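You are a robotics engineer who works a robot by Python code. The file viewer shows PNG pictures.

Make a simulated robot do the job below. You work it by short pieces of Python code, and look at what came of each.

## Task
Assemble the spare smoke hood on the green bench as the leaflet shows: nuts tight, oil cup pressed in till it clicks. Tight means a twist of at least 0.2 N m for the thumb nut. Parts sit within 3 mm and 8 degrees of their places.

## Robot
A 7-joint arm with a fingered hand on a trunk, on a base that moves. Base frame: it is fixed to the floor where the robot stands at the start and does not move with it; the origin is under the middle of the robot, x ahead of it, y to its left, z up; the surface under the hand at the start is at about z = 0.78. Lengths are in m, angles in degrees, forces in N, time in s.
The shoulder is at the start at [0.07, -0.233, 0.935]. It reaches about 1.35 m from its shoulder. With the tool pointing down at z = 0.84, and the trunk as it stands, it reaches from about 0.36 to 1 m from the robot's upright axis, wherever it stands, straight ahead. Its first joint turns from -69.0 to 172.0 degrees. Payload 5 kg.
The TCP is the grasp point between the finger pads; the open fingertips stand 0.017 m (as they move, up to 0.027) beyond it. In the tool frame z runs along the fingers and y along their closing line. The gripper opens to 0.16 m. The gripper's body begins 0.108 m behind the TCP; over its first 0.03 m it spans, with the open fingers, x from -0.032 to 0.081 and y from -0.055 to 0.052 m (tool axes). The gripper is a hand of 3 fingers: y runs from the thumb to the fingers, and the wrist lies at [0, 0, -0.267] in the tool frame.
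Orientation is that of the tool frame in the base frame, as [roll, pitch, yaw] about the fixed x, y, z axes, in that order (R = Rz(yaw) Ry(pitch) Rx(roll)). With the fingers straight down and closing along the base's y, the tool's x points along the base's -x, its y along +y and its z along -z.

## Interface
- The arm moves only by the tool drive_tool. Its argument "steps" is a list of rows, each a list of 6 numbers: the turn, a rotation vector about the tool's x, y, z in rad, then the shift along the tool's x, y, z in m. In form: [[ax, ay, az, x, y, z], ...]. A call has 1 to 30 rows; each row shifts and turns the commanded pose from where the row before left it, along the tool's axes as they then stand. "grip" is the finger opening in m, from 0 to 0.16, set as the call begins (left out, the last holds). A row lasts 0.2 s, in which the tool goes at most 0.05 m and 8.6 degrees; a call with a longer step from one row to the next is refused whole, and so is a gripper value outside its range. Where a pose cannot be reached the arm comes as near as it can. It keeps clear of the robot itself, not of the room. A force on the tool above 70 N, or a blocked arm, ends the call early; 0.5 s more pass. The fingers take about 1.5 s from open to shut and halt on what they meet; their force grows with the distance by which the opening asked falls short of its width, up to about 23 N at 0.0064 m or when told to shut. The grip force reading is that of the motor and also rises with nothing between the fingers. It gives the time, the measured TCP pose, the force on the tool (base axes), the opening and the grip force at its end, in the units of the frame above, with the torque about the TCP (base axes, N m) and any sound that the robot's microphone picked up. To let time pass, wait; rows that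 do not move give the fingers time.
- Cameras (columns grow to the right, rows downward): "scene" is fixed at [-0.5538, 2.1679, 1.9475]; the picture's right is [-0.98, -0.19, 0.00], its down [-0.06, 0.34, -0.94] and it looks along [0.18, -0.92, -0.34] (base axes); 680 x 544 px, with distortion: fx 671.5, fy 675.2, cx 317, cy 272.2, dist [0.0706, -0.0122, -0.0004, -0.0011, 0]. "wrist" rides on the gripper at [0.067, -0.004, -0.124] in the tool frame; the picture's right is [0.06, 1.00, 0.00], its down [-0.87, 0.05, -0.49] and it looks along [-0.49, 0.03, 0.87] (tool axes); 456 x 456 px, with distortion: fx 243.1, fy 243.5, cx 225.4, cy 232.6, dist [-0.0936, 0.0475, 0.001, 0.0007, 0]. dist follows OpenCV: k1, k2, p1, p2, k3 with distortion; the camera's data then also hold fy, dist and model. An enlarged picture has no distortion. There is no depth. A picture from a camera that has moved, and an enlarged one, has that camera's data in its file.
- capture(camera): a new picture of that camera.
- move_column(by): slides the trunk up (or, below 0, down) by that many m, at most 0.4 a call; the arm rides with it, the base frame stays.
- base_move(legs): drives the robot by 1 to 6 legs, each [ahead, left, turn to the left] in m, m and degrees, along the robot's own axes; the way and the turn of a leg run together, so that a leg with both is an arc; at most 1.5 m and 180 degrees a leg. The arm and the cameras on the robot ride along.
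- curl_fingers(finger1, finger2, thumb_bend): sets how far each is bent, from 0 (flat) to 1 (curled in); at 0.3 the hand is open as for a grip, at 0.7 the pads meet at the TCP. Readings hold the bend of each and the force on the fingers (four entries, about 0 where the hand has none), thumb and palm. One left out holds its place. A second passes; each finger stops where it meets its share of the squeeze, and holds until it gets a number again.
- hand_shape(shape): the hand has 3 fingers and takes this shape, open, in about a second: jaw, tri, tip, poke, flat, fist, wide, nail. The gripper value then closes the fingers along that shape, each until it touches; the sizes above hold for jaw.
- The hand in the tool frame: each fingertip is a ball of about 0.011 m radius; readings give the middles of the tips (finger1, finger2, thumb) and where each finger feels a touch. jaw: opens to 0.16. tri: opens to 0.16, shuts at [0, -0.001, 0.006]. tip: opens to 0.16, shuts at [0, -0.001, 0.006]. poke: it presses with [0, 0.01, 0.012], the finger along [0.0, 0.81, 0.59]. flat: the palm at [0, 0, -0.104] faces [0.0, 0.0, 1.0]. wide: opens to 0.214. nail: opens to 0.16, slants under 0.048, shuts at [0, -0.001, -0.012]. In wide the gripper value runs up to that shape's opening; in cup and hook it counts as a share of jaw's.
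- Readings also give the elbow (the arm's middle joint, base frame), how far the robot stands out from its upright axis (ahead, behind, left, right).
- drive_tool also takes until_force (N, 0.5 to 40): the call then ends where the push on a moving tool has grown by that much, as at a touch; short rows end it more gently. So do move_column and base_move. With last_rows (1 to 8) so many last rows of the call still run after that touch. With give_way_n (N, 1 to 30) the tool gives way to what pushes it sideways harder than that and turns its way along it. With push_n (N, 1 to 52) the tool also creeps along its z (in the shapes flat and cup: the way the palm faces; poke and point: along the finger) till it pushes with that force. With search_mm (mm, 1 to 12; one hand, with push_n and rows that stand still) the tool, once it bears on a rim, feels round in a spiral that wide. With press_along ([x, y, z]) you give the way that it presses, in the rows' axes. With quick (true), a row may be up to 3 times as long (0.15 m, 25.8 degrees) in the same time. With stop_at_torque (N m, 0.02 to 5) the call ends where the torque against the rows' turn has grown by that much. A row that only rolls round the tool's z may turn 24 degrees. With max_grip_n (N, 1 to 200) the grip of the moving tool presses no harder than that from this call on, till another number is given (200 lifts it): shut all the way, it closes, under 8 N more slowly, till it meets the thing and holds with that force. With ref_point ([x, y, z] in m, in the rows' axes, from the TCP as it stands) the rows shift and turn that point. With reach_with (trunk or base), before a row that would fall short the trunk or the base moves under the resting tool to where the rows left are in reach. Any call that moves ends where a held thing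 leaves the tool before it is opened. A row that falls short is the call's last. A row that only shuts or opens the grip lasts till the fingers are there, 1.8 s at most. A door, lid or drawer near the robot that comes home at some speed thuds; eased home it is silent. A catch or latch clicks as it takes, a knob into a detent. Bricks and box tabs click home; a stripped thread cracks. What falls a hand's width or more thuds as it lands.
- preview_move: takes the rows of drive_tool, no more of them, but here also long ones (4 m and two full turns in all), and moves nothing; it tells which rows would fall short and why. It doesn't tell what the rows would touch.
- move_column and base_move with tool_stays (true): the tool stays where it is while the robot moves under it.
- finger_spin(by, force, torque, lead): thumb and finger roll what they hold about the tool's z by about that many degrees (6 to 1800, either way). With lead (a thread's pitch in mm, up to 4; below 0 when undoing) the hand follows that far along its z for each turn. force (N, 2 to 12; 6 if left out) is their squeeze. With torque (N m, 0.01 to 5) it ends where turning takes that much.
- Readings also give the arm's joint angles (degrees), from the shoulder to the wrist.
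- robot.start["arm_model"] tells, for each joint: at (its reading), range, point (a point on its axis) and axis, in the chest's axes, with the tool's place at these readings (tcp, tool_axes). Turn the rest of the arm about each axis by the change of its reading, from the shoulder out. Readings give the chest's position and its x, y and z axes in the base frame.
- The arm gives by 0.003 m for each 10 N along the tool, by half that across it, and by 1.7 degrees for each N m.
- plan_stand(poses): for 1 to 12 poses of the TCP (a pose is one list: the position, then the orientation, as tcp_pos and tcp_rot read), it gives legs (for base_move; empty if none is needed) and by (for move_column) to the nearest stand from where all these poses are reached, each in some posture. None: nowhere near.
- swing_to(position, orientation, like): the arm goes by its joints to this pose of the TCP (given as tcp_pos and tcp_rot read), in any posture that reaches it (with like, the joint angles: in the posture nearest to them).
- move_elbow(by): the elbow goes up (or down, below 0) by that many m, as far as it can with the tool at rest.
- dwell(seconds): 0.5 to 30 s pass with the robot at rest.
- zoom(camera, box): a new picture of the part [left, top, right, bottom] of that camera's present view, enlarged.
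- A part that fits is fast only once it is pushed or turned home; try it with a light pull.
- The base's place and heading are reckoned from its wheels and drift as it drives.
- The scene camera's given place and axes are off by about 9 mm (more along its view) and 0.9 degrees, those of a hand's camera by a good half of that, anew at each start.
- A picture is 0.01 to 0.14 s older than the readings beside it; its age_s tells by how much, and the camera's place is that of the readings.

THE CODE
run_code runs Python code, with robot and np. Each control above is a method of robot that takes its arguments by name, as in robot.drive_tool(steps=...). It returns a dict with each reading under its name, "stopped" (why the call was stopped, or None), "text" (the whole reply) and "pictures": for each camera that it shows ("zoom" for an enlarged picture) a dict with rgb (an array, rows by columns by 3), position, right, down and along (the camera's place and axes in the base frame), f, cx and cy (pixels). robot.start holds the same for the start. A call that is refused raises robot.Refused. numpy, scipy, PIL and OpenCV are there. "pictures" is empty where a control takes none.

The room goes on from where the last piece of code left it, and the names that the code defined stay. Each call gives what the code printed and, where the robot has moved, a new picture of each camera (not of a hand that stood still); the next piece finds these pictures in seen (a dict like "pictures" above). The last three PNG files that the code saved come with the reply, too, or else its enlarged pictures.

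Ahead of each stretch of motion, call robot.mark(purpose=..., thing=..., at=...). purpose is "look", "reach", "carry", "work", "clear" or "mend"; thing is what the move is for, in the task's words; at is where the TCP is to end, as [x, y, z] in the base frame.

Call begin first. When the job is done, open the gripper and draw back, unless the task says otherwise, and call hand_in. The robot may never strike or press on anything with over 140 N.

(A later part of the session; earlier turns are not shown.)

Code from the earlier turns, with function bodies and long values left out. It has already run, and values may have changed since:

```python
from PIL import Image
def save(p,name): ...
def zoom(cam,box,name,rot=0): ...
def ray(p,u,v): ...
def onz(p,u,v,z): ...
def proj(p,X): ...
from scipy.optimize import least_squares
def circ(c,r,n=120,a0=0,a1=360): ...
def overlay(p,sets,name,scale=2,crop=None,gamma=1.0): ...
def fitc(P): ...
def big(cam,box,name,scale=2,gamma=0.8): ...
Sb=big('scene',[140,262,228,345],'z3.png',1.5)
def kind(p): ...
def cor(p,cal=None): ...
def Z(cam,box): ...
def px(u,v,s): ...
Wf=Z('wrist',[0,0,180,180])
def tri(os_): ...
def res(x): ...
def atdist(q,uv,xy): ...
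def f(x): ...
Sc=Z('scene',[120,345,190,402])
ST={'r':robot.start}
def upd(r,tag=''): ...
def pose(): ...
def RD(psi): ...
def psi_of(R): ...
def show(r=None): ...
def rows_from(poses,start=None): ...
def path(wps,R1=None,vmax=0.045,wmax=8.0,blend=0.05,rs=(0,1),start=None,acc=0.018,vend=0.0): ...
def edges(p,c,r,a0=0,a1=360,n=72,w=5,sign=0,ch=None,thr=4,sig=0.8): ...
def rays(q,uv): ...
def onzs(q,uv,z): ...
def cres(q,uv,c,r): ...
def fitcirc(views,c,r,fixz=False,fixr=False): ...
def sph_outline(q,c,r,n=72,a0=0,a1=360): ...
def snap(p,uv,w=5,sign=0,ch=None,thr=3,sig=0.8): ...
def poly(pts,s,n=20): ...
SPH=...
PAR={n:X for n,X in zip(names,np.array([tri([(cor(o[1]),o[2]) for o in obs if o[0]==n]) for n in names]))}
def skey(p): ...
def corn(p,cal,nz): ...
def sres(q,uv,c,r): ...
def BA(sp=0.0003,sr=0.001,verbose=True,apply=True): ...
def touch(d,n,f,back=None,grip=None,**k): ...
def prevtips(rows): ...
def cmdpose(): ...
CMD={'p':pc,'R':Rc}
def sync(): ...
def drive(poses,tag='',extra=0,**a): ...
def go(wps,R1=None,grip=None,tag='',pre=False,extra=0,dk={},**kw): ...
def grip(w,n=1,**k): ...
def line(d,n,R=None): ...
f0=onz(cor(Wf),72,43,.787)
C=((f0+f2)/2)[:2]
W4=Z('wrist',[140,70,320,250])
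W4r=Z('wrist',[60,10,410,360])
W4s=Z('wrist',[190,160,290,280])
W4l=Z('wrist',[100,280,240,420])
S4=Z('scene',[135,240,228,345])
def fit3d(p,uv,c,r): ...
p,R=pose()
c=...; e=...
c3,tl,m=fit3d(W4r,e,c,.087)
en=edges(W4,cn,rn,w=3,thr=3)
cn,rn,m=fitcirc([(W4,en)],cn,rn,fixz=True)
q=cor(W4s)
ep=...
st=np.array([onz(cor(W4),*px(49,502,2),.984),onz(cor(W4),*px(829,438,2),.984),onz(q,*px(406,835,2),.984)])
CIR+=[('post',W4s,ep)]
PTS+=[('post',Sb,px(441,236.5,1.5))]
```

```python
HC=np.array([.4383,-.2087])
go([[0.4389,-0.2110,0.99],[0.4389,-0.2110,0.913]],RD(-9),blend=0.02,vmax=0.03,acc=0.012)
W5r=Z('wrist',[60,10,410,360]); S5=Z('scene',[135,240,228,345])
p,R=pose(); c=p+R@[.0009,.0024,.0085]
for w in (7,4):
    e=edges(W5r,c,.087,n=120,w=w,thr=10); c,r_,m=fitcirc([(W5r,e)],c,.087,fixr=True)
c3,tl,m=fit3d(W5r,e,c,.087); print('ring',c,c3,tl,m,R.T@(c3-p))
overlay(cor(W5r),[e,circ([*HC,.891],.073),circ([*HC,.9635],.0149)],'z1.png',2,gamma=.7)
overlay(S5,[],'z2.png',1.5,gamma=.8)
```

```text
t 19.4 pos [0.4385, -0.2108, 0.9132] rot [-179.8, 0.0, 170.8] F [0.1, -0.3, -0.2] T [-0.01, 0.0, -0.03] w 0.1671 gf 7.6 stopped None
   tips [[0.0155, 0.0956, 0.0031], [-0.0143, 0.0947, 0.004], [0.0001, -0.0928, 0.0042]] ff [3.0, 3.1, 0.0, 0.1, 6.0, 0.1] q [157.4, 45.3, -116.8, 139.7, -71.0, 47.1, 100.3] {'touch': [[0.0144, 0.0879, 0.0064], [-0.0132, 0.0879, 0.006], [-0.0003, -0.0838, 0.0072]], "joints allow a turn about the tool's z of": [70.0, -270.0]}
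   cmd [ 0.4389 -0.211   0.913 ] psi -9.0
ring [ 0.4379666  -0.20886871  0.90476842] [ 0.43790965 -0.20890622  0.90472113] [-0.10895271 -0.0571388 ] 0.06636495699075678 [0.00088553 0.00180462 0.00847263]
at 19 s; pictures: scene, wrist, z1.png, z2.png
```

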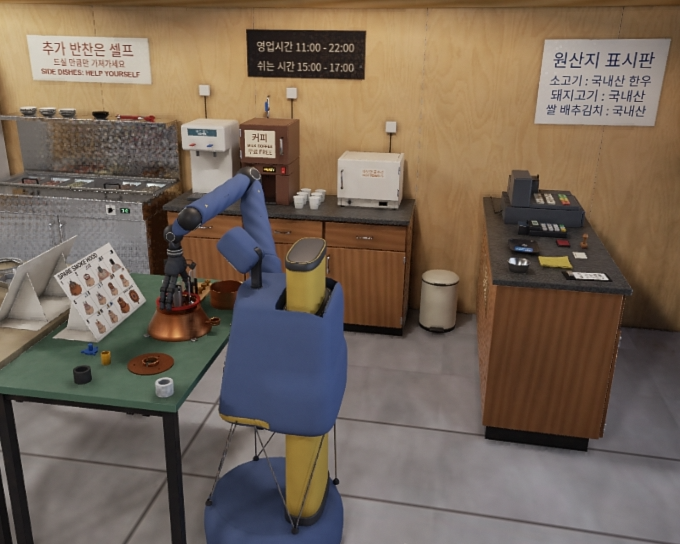

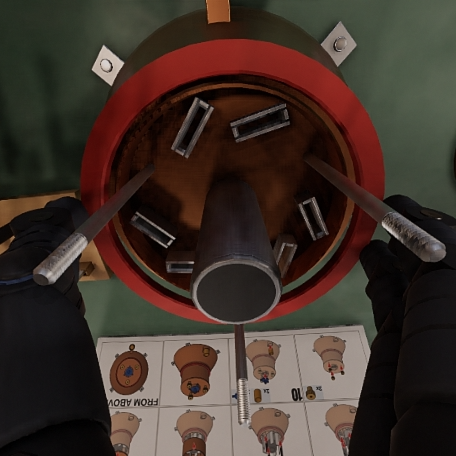

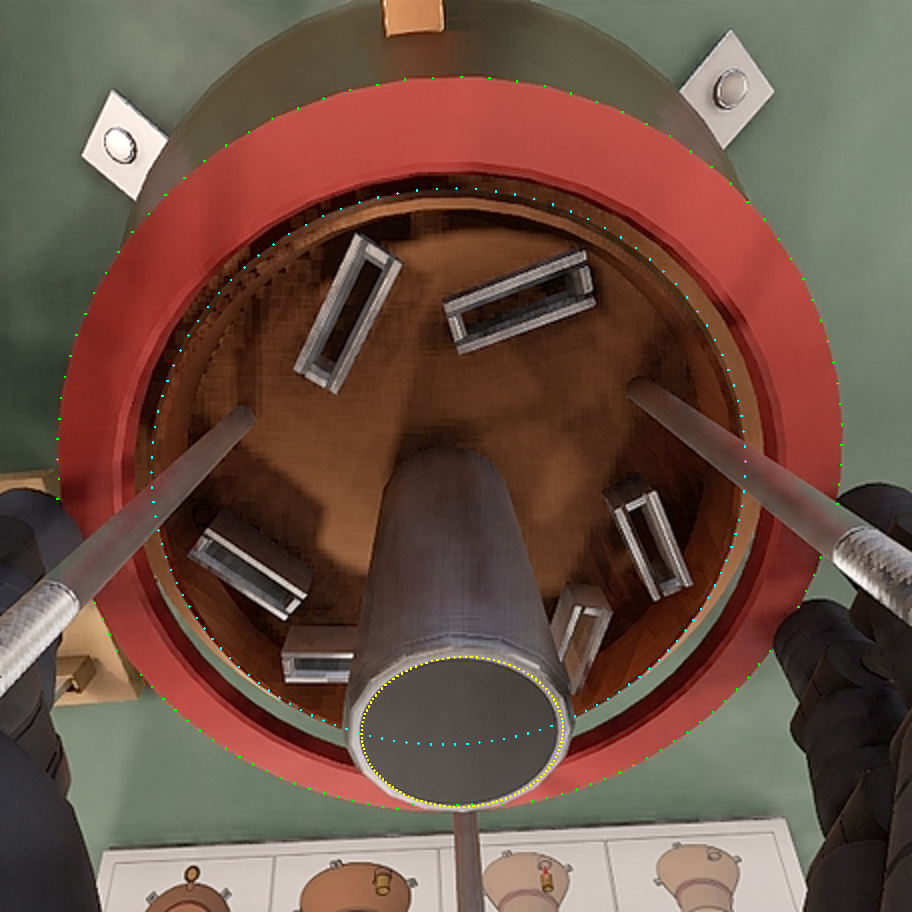

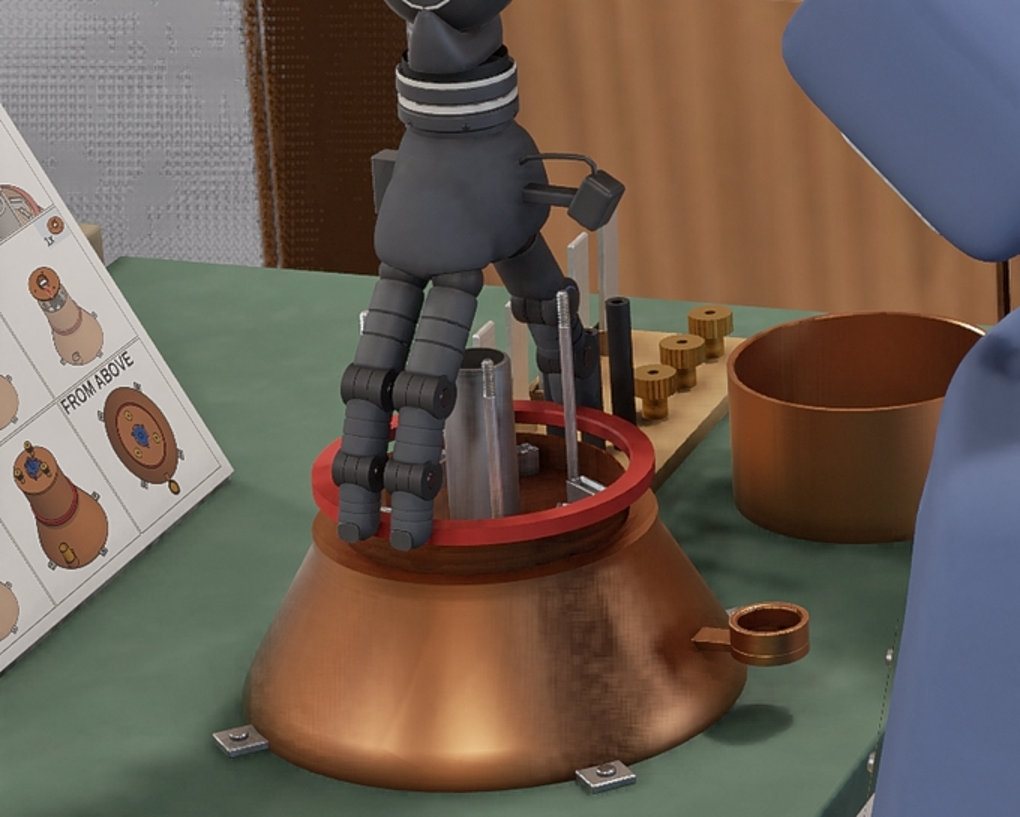

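```python
W5a=Z('wrist',[160,80,300,220]); W5b=Z('wrist',[120,190,220,290]); W5c=Z('wrist',[255,185,355,285]); W5p=Z('wrist',[180,235,290,345])
W5s0=Z('wrist',[205,370,285,450]); W5s120=Z('wrist',[376,200,456,280]); W5s240=Z('wrist',[15,220,95,300]); W5rack=Z('wrist',[0,180,120,300])
ps=[(np.array([.4395,-.2110,z]),RD(-9)) for z in np.linspace(.910,.886,7)]
r=drive(ps,until_force=3.0); print(r.get('touch'))
```

```text
t 21.4 pos [0.4405, -0.2102, 0.8908] rot [-179.9, 0.0, 170.8] F [1.0, 0.8, -0.8] T [-0.01, -0.03, 0.0] w 0.167 gf 8.1 stopped stopped in row 7: the force on the tool changed by as much as was asked; the commanded pose now lies on the row's line, as far along as the tool got
   tips [[0.0155, 0.0956, 0.0031], [-0.0143, 0.0947, 0.004], [0.0004, -0.0933, 0.0041]] ff [2.8, 3.3, 0.0, 0.1, 6.0, 0.0] q [155.7, 45.5, -117.4, 141.0, -69.7, 44.5, 101.7] {'touch': [[0.0143, 0.0881, 0.0056], [-0.0131, 0.0864, 0.0056], [0.0, -0.0842, 0.0075]], "joints allow a turn about the tool's z of": [70.0, -270.0], 'stopped in row 7': "the force on the tool changed by as much as was asked; the commanded pose now lies on the row's line, as far along as the tool got"}
   cmd [ 0.4396 -0.2109  0.8902] psi -9.0
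[[0.0143, 0.0881, 0.0056], [-0.0131, 0.0864, 0.0056], [0.0, -0.0842, 0.0075]]
at 21 s; pictures: scene, wrist, 091_zoom.png, 092_zoom.png, 093_zoom.png
```

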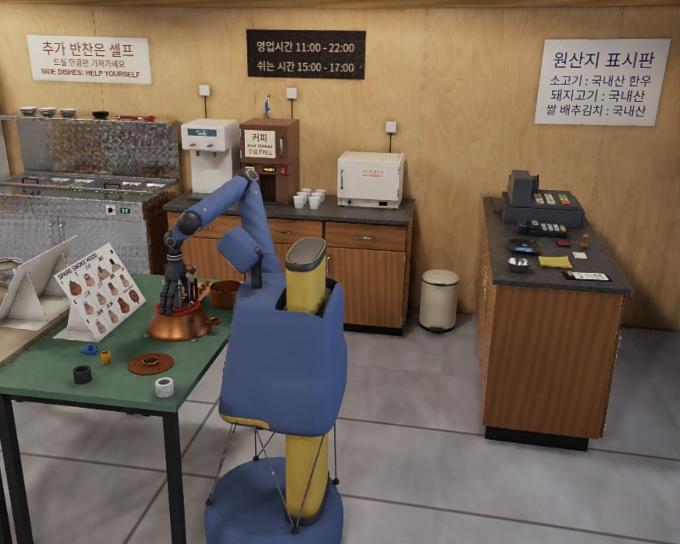

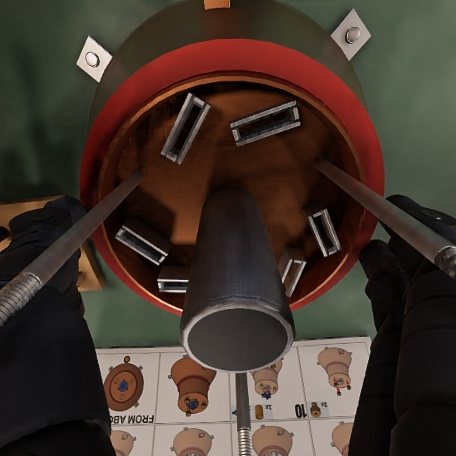

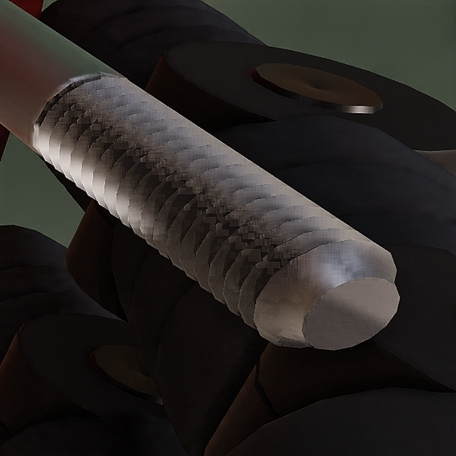

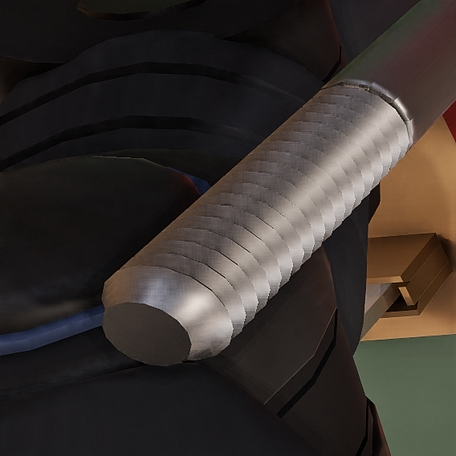

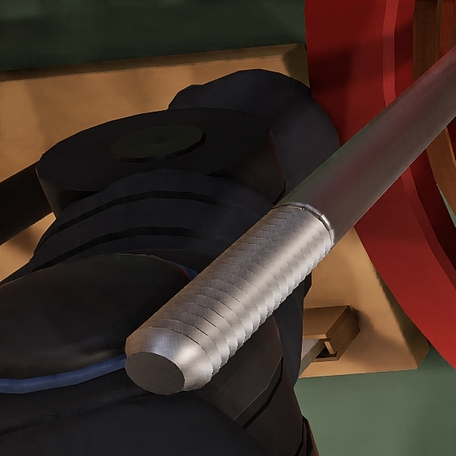

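```python
W6a=Z('wrist',[150,75,310,235]); W6b=Z('wrist',[105,205,205,305]); W6c=Z('wrist',[260,195,360,295]); W6p=Z('wrist',[175,275,305,405])
q=cor(Sc); eg=snap(Sc,poly([(511,541),(525,510),(565,484),(620,469),(680,466),(730,476),(760,495),(765,512),(750,545),(710,572),(650,588),(590,589),(540,576),(515,555)],1.5,50),w=4)
print('grey',fitcirc([(Sc,eg)],[.3,.29,.8225],.028,fixz=True))
gc=fitcirc([(Sc,eg)],[.3,.29,.8225],.028,fixz=True)[0]
print(atdist(q,px(652,690,1.5),gc))
for psi in(-7,20):
    go([[.4396,-.2109,1.03],[gc[0]+.02,gc[1]-.03,1.03],[gc[0],gc[1],.90]],RD(psi),blend=[.03,.1],rs=(.22,.95),pre=True)
```

```text
grey (array([0.29802577, 0.28946128, 0.8225    ]), np.float64(0.02909412557902478), np.float64(0.15987618720121866))
[0.29764238 0.28928635 0.77933888]
19 rows: every row is in reach
fingertips at the last pose, as now bent (base frame): [[0.295, 0.387, 0.897], [0.325, 0.382, 0.896], [0.287, 0.196, 0.896]]
19 rows: every row is in reach
fingertips at the last pose, as now bent (base frame): [[0.251, 0.374, 0.897], [0.28, 0.384, 0.896], [0.33, 0.201, 0.896]]
at 21 s; pictures: scene, wrist, 107_zoom.png, 108_zoom.png, 109_zoom.png
```

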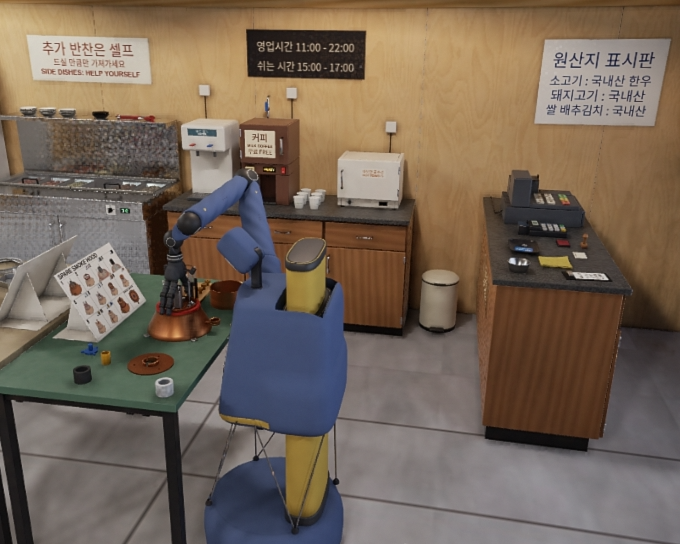

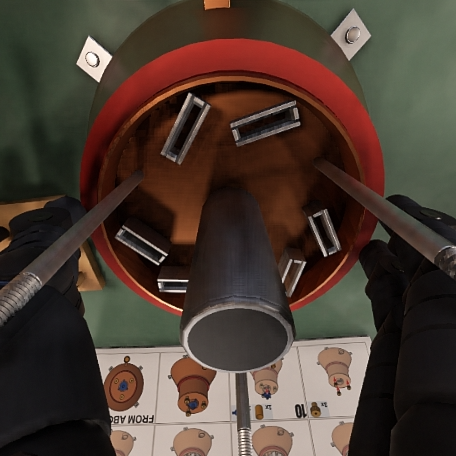

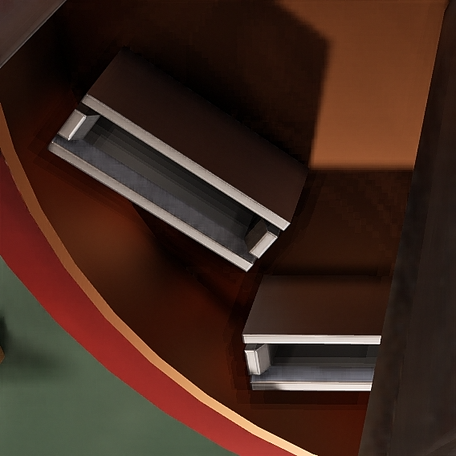

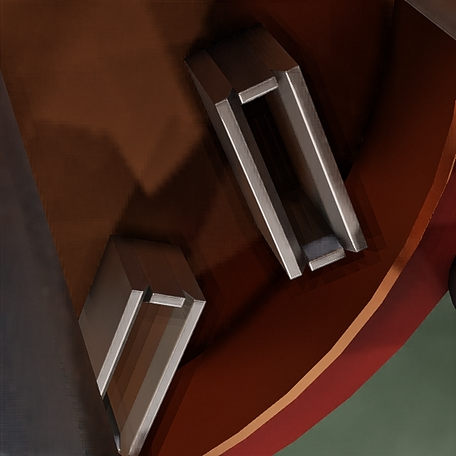

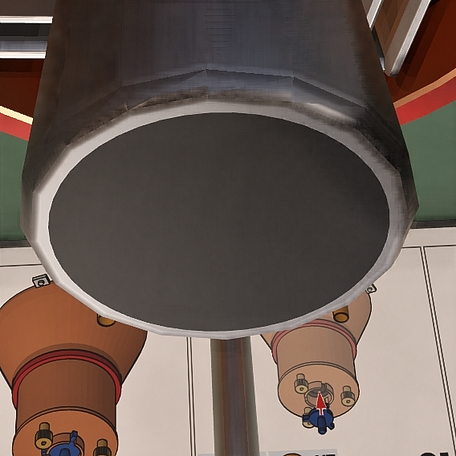

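```python
def release(w,up,n0=1,**kw):
    ps=[(CMD['p'].copy(),CMD['R'])]*n0+path([CMD['p']+np.array(up)],None,start=(CMD['p'],CMD['R']),**kw)
    return drive(ps,'release',grip=float(w))
robot.mark(purpose='clear',thing='red ring',at=[0.4396,-0.2109,1.015])
release(0.182,[0,0,0.125],vend=0.01)
robot.mark(purpose='reach',thing='grey sleeve',at=[0.298,0.2895,0.825])
go([[0.42,-0.10,1.03],[.298,.2895,.95],[.298,.2895,.875]],RD(-7),blend=[.08,.06],grip=0.085)
Wg=Z('wrist',[150,100,310,260]); Sg=Z('scene',[135,262,228,345])
c=np.array([.298,.2895,.8225]); r_=.029
for w in (10,4):
    e=edges(Wg,c,r_,w=w,thr=6); c,r_,m=fitcirc([(Wg,e)],c,r_,fixz=True)
print(c,r_,m)
overlay(cor(Wg),[e,circ(c,r_)],'z1.png',1.5,gamma=.8); overlay(Sg,[],'z2.png',1.2,gamma=.8)
```

```text
t 23.9 pos [0.4404, -0.2108, 1.0147] rot [180.0, 0.1, 170.8] F [0.0, 0.4, -0.6] T [-0.01, 0.02, 0.04] w 0.181 gf 0.1 stopped None
   tips [[0.0149, 0.1006, 0.0005], [-0.0155, 0.1013, 0.0], [0.0001, -0.1023, -0.002]] ff [0.1, 0.1, 0.0, 0.0, 0.1, 0.0] q [164.6, 42.7, -116.6, 130.7, -78.7, 57.0, 89.9] {"joints allow a turn about the tool's z of": [80.0, -260.0]}
   cmd [ 0.4396 -0.2109  1.0152] psi -9.0
t 27.5 pos [0.2983, 0.2893, 0.8752] rot [-179.9, -0.2, 173.1] F [0.4, -1.3, -0.8] T [0.01, -0.04, -0.03] w 0.0844 gf 0.0 stopped None
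   tips [[0.0157, 0.0527, 0.0059], [-0.0152, 0.0525, 0.0059], [0.0005, -0.0543, 0.0048]] ff [0.0, 0.1, 0.1, 0.0, 0.1, 0.0] q [143.8, -7.2, -88.2, 118.5, -52.6, 41.8, 148.1] {"joints allow a turn about the tool's z of": [20.0, -330.0]}
   cmd [0.298  0.2895 0.875 ] psi -7.0
[0.29831138 0.28975727 0.8225    ] 0.0288327167014741 0.2764625466658175
at 28 s; pictures: scene, wrist, z1.png, z2.png
```

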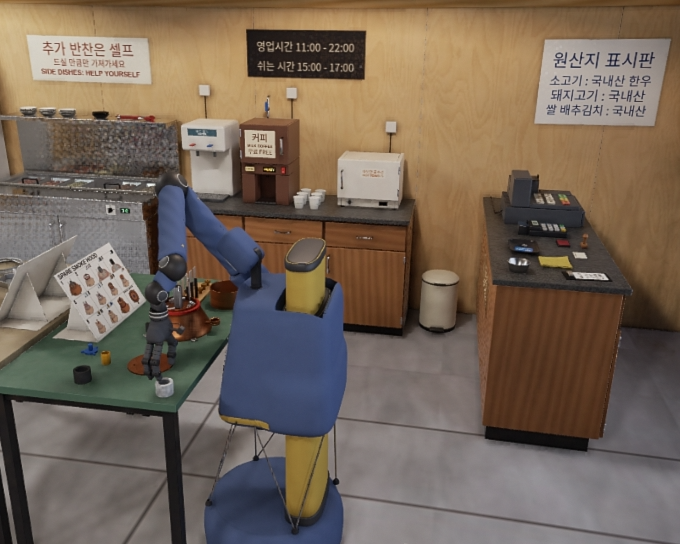

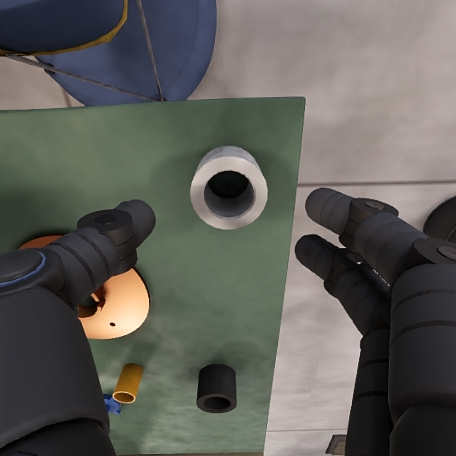

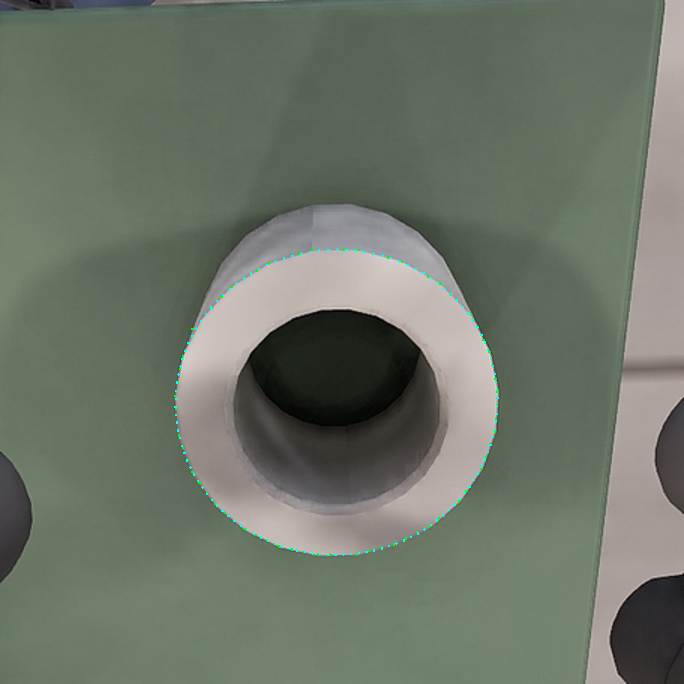

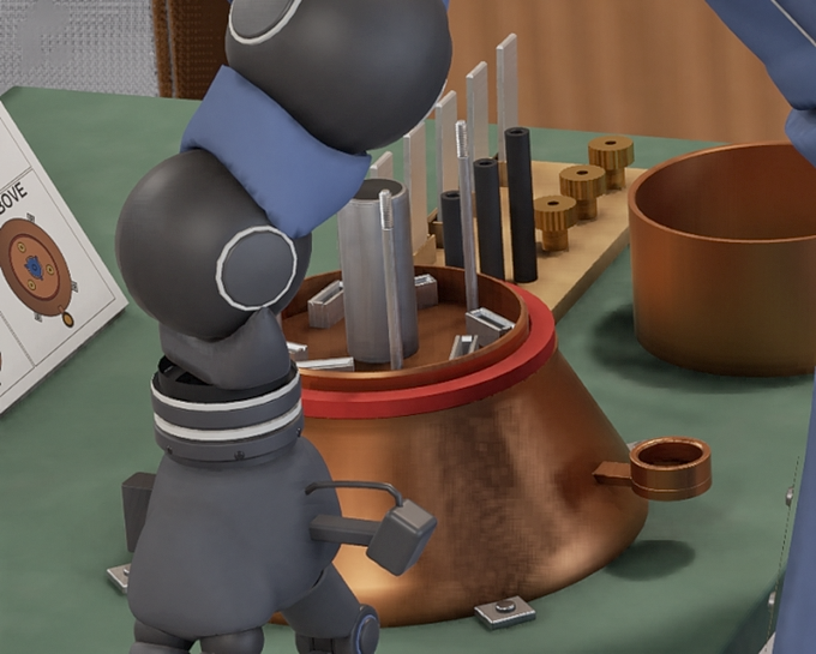

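```python
def tipsW():
    p,R=pose(); return np.array(ST['r']['fingertips'])@R.T+p
def addtips(P,T,which,arcs):
    q=cor(P); out=[]
    for i,(a0,a1) in zip(which,arcs):
        k='rt' if i==2 else 'rf'; e=snap(P,proj(q,sph_outline(q,T[i],PAR[k][0],16,a0,a1)),w=6,thr=4)
        if len(e)>5: SPH.append((P,e,T[i],k)); out.append(e)
    return out
Tg=Z('wrist',[105,175,185,255]); Tg2=Z('wrist',[280,175,380,275]); T=tipsW()
o1=addtips(Tg,T,[2],[(-100,20)]); o2=addtips(Tg2,T,[0,1],[(150,280),(150,280)])
overlay(cor(Tg2),o2+[sph_outline(cor(Tg2),t,PAR['rf'][0]) for t in T[:2]],'z1.png',1.2,gamma=.7)
CIR+=[('grey',Wg,e),('grey',Sc,eg)]; PAR['grey']=np.r_[c,r_]
go([[.2983,.2897,.8165]],RD(-7),grip=0.074)
def locate(c,r,box,name='z2.png',ws=(10,4),fixz=True,fixr=False,arcs=((0,360),),thr=6,gamma=.8,scale=1.5):
    P=Z('wrist',box); c=np.array(c,float); r0=r
    for w in ws:
        e=np.concatenate([edges(P,c,r,a0,a1,n=int((a1-a0)/5),w=w,thr=thr) for a0,a1 in arcs]); c,r,m=fitcirc([(P,e)],c,r0 if fixr else r,fixz=fixz,fixr=fixr)
    p,R=pose(); print('   circle',c.round(4),round(r,4),'res',round(m,2),'n',len(e),'in tool',(R.T@(c-p)).round(4))
    if name: overlay(cor(P),[e,circ(c,r)],name,scale,gamma=gamma)
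    return c,r,P,e
c,r_,P,e=locate(c,r_,[150,160,310,320],fixz=False,fixr=True)
```

```text
t 29.3 pos [0.2988, 0.2896, 0.816] rot [180.0, -0.2, 173.1] F [0.4, 0.0, 0.0] T [0.02, 0.02, 0.05] w 0.0739 gf 0.1 stopped None
   tips [[0.0147, 0.0484, 0.0057], [-0.0149, 0.0468, 0.0058], [-0.0002, -0.0492, 0.0054]] ff [0.0, 0.1, 0.0, 0.0, 0.1, 0.0] q [140.4, -9.9, -90.6, 120.9, -51.4, 35.5, 150.2] {"joints allow a turn about the tool's z of": [20.0, -330.0]}
   cmd [0.2983 0.2897 0.8165] psi -7.0
   circle [0.2989 0.2908 0.8228] 0.0288 res 0.32 n 72 in tool [ 0.0001  0.0012 -0.0068]
at 29 s; pictures: scene, wrist, z1.png, z2.png
```

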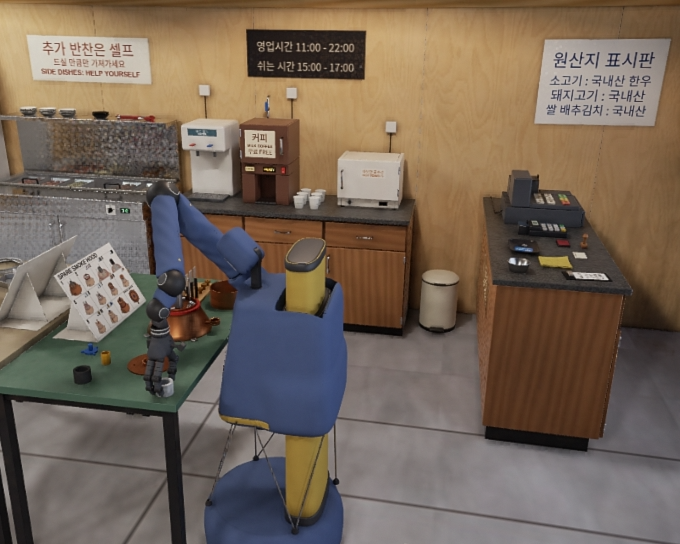

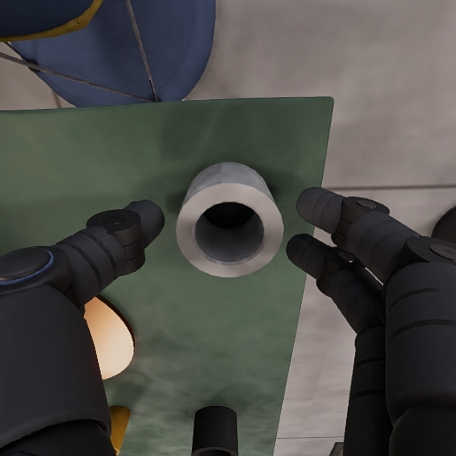

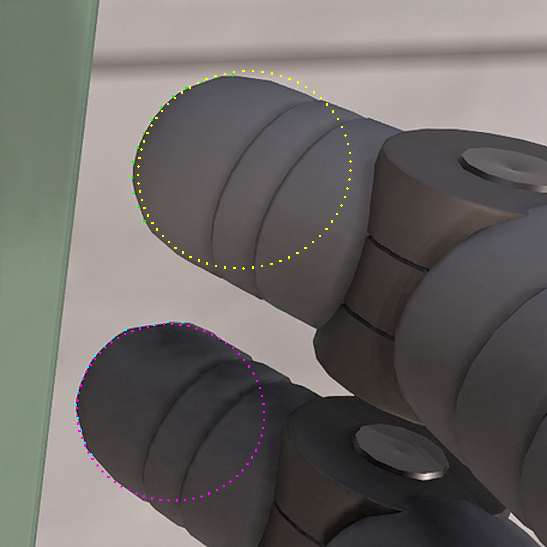

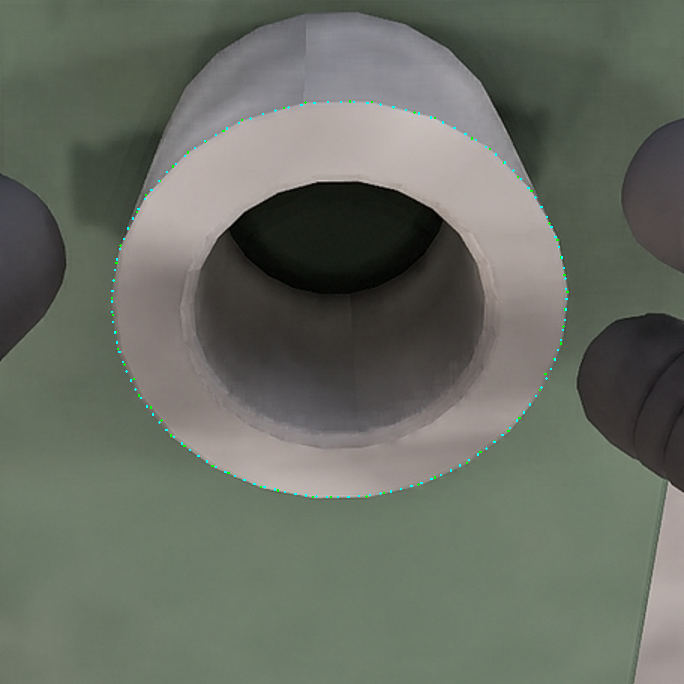

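```python
CIR+=[('grey',P,e)]
r=grip(0.0,1,max_grip_n=12)
robot.mark(purpose='carry',thing='grey sleeve',at=[0.4383,-0.2087,0.912])
if 0.048<r['grip_width']<0.06:
    go([[.2983,.2897,.93],[.40,-0.04,1.05],[.4383,-.2087,1.05],[.4383,-.2087,1.008]],RD(-7),blend=[.07,.08,.035])
    p,R=pose()
    c,r_,P,e=locate(p+[0,0,.0068],.0288,[150,160,310,320],fixz=False,fixr=True,name='z1.png')
    print(fit3d(P,e,c,.0288))
    S6=Z('scene',[150,250,215,320]); overlay(cor(S6),[circ(c,.0288),circ(c-[0,0,.043],.0288),circ([*HC,.9635],.0149)],'z2.png',1.5,gamma=.8)
```

```text
t 31.0 pos [0.2988, 0.2896, 0.8159] rot [180.0, -0.2, 173.1] F [0.2, -0.9, -0.6] T [0.0, 0.0, 0.01] w 0.0498 gf 11.8 stopped None
   tips [[0.0155, 0.0367, 0.0052], [-0.0149, 0.0359, 0.0056], [0.0002, -0.0359, 0.0051]] ff [5.5, 4.9, 0.1, 0.0, 10.6, 0.0] q [140.4, -9.9, -90.6, 120.9, -51.4, 35.5, 150.2] {'mean force': [0.14, -0.11, 0.12], 'touch': [[0.0125, 0.0282, 0.0058], [-0.0135, 0.0287, 0.0056], [0.0014, -0.027, 0.0053]], "joints allow a turn about the tool's z of": [20.0, -330.0]}
   cmd [0.2983 0.2897 0.8165] psi -7.0
t 34.8 pos [0.4383, -0.2099, 1.0088] rot [180.0, -0.2, 173.1] F [0.6, -0.3, 0.6] T [0.05, -0.01, -0.01] w 0.0498 gf 12.2 stopped None
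   tips [[0.0155, 0.0367, 0.0052], [-0.0149, 0.0359, 0.0056], [0.0002, -0.0359, 0.0051]] ff [5.7, 5.5, 0.0, 0.1, 10.8, 0.1] q [164.7, 42.5, -117.2, 131.3, -77.2, 56.9, 88.7] {'touch': [[0.0135, 0.0275, 0.0062], [-0.0134, 0.0278, 0.0058], [0.0017, -0.0258, 0.0048]], "joints allow a turn about the tool's z of": [80.0, -260.0]}
   cmd [ 0.4383 -0.2087  1.008 ] psi -7.0
   circle [ 0.4391 -0.2074  1.0172] 0.0288 res 0.43 n 36 in tool [-0.0004  0.0025 -0.0084]
(array([ 0.43850889, -0.20772857,  1.01812166]), array([ 0.74230149, -1.36596987]), np.float64(0.10854421830648783))
at 35 s; pictures: scene, wrist, z1.png, z2.png
```

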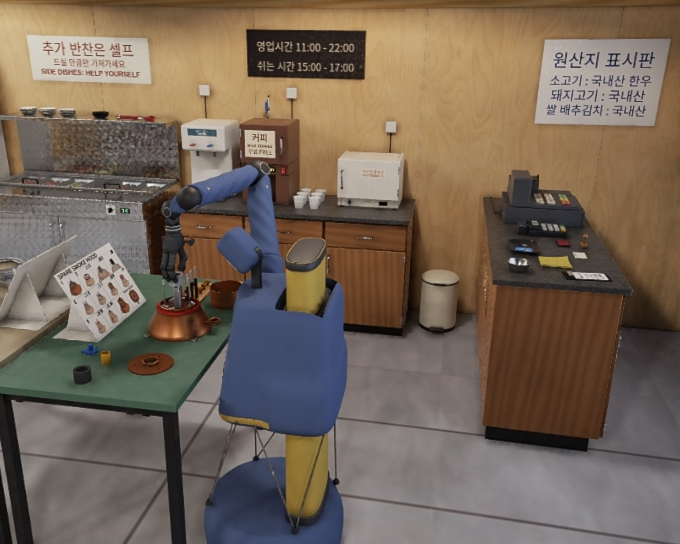

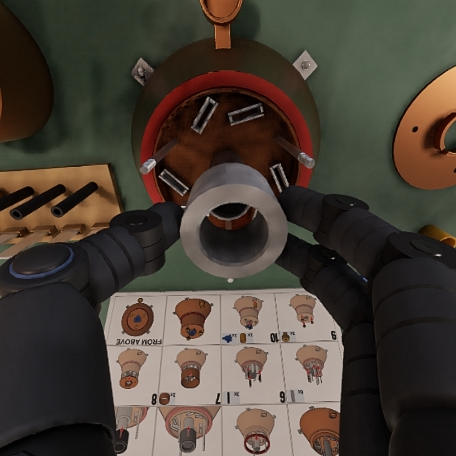

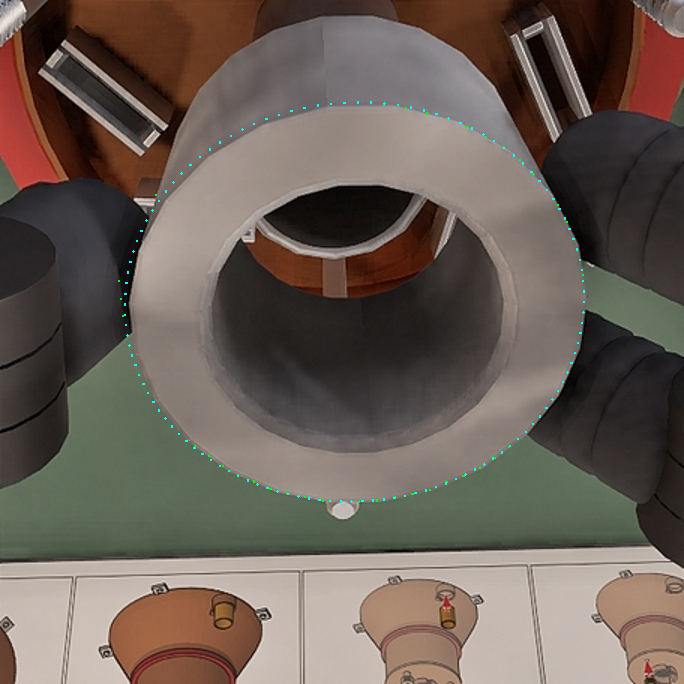

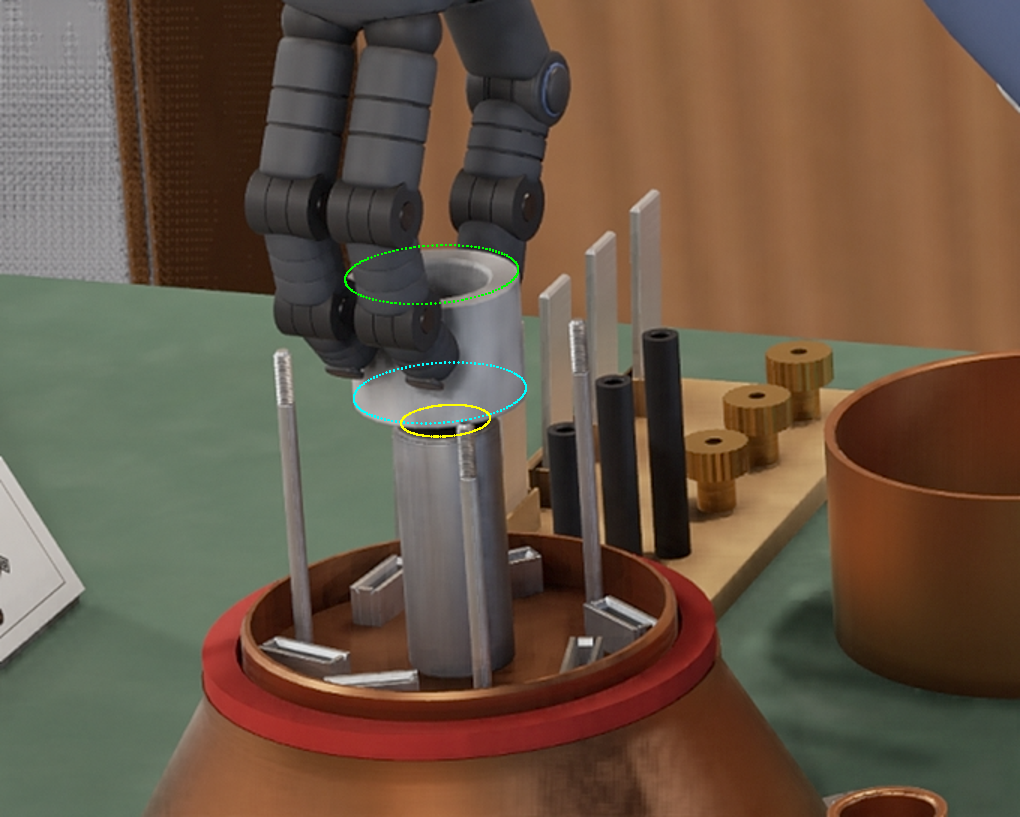

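```python
Pg=P
def fitarc(P,c,r,arcs,ws=(6,3),thr=3,fixz=True,fixr=True):
    c=np.array(c,float); r0=r
    for w in ws:
        e=np.concatenate([edges(P,c,r,a0,a1,n=int((a1-a0)/4),w=w,thr=thr) for a0,a1 in arcs]); c,r,m=fitcirc([(P,e)],c,r0 if fixr else r,fixz=fixz,fixr=fixr)
    return c,r,e,m
ct,_,e1,m=fitarc(Pg,[.4391,-.2072,1.016],.0288,[(0,360)],fixz=False,thr=2); print('top',ct,m)
cb,_,e2,m=fitarc(Pg,ct-[0,0,.043],.0288,[(125,225)]); print('bottom outer',cb,m)
ci,ri,e3,m=fitarc(Pg,ct-[0,0,.0415],.0175,[(-55,45)],fixr=False); print('bottom inner',ci,ri,m)
cp,_,e4,m=fitarc(Pg,[*HC,.9635],.0149,[(-70,55)],ws=(4,2)); print('post',cp,m)
print('stud0',onz(cor(Pg),*px(343,509,1.5),.984))
overlay(cor(Pg),[e1,e2,e3,e4],'z1.png',2,gamma=.8)
W7rack=Z('wrist',[0,150,130,280]); overlay(W7rack,[],'z2.png',2,gamma=.7)
W7l=Z('wrist',[95,280,355,456]); Image.fromarray(W7l['rgb']).rotate(180).resize((1000,int(1000*W7l['rgb'].shape[0]/W7l['rgb'].shape[1])),Image.BICUBIC).save('z3.png')
W7lid=Z('wrist',[336,60,456,200]); W7cup=Z('wrist',[180,0,260,80]); W7shell=Z('wrist',[0,0,150,150])
```

```text
top [ 0.4396863  -0.2070271   1.01637267] 0.4225324287817232
bottom outer [ 0.43974649 -0.20730929  0.97337267] 0.24280461591142696
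bottom inner [ 0.44135207 -0.20726556  0.97487267] 0.017215747443667547 0.15622466694865153
post [ 0.43947812 -0.20943415  0.9635    ] 0.03780083269762756
stud0 [ 0.49745933 -0.2106571   0.984     ]
at 35 s; pictures: z1.png, z2.png, z3.png
```

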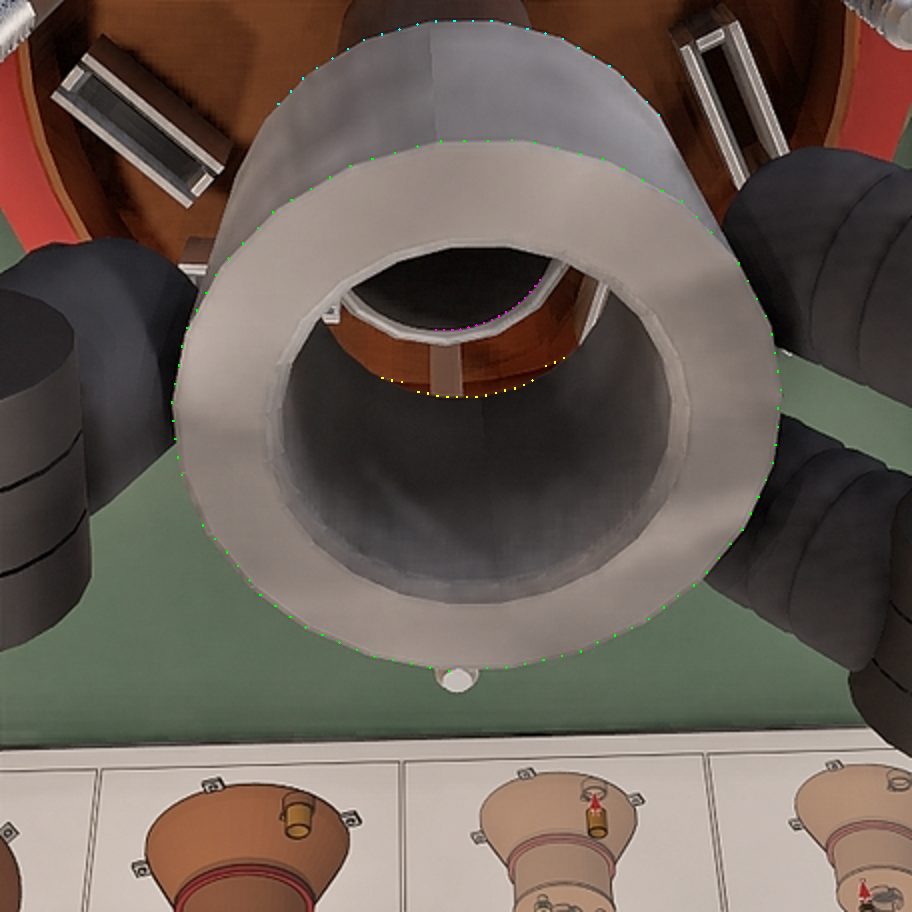

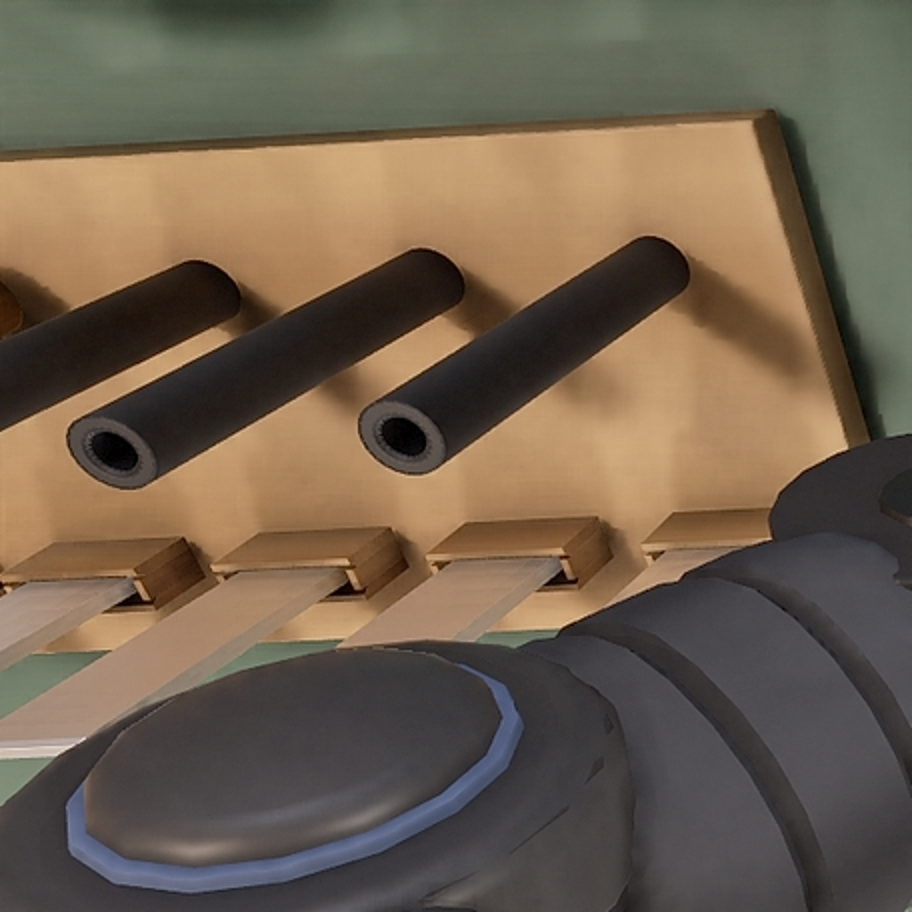

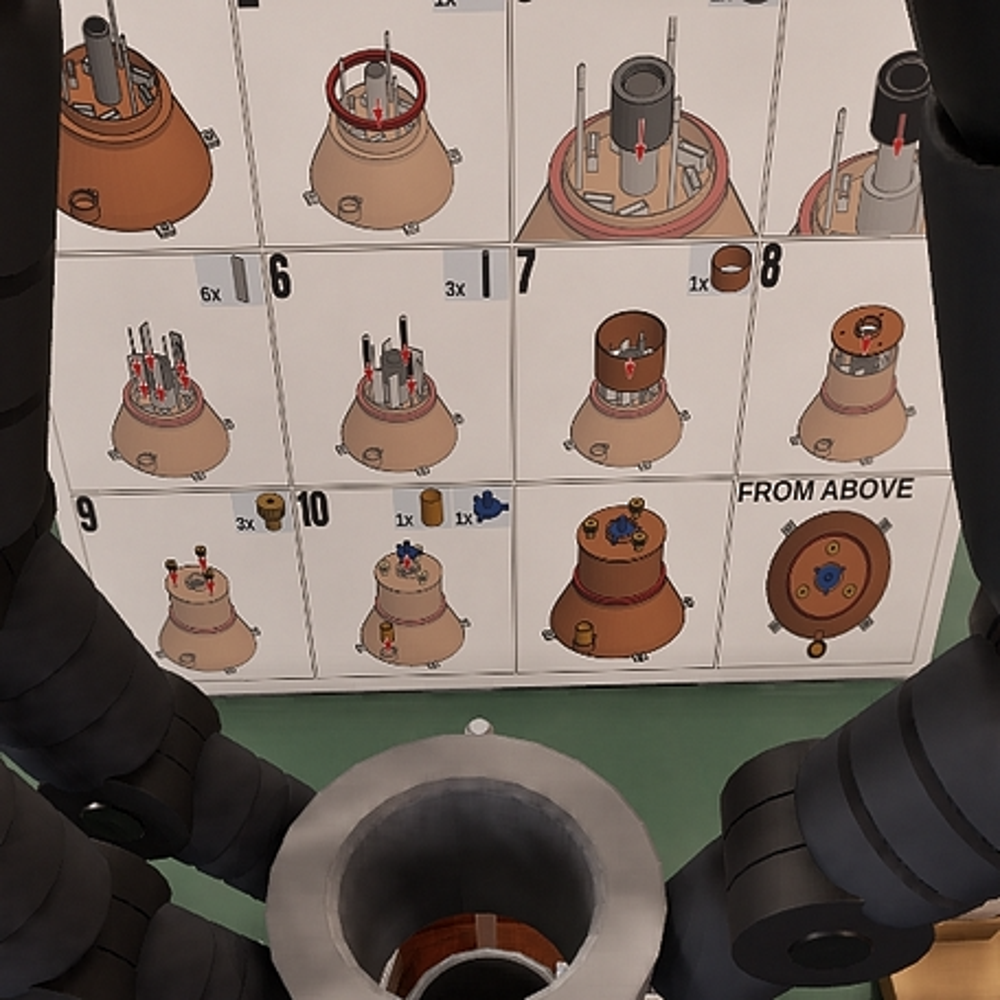

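```python
def lower(dxy,z1,f=4.0,step=0.005,first=0.004,R=None,**k):
    p0=CMD['p'].copy(); R=CMD['R'] if R is None else R; xy=p0[:2]+np.array(dxy)
    n=int(np.ceil((p0[2]-first-z1)/step))+1
    return drive([(np.array([*xy,z]),R) for z in np.linspace(p0[2]-first,z1,n)],'lower',until_force=f,**k)
r=lower([-.0002,-.0022],0.906,f=4.0,first=0.002)
S7=Z('scene',[150,250,215,320]); overlay(S7,[],'z2.png',1.5,gamma=.8)
```

```text
t 39.7 pos [0.4372, -0.2116, 0.9107] rot [179.8, -0.2, 173.2] F [1.4, 0.4, 1.9] T [0.07, -0.02, -0.01] w 0.0499 gf 12.2 stopped stopped in row 21: the force on the tool changed by as much as was asked; the commanded pose now lies on the row's line, as far along as the tool got
   tips [[0.0155, 0.0367, 0.0052], [-0.0155, 0.035, 0.0056], [0.0002, -0.0359, 0.0051]] ff [6.1, 6.4, 0.0, 0.0, 10.9, 0.0] q [158.0, 45.5, -117.8, 139.8, -70.3, 47.2, 97.9] {'touch': [[0.0118, 0.0281, 0.0054], [-0.0127, 0.0275, 0.0058], [0.001, -0.0269, 0.0055]], "joints allow a turn about the tool's z of": [70.0, -270.0], 'stopped in row 21': "the force on the tool changed by as much as was asked; the commanded pose now lies on the row's line, as far along as the tool got"}
   cmd [ 0.4381 -0.211   0.9108] psi -7.0
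at 40 s; pictures: scene, wrist, z2.png
```

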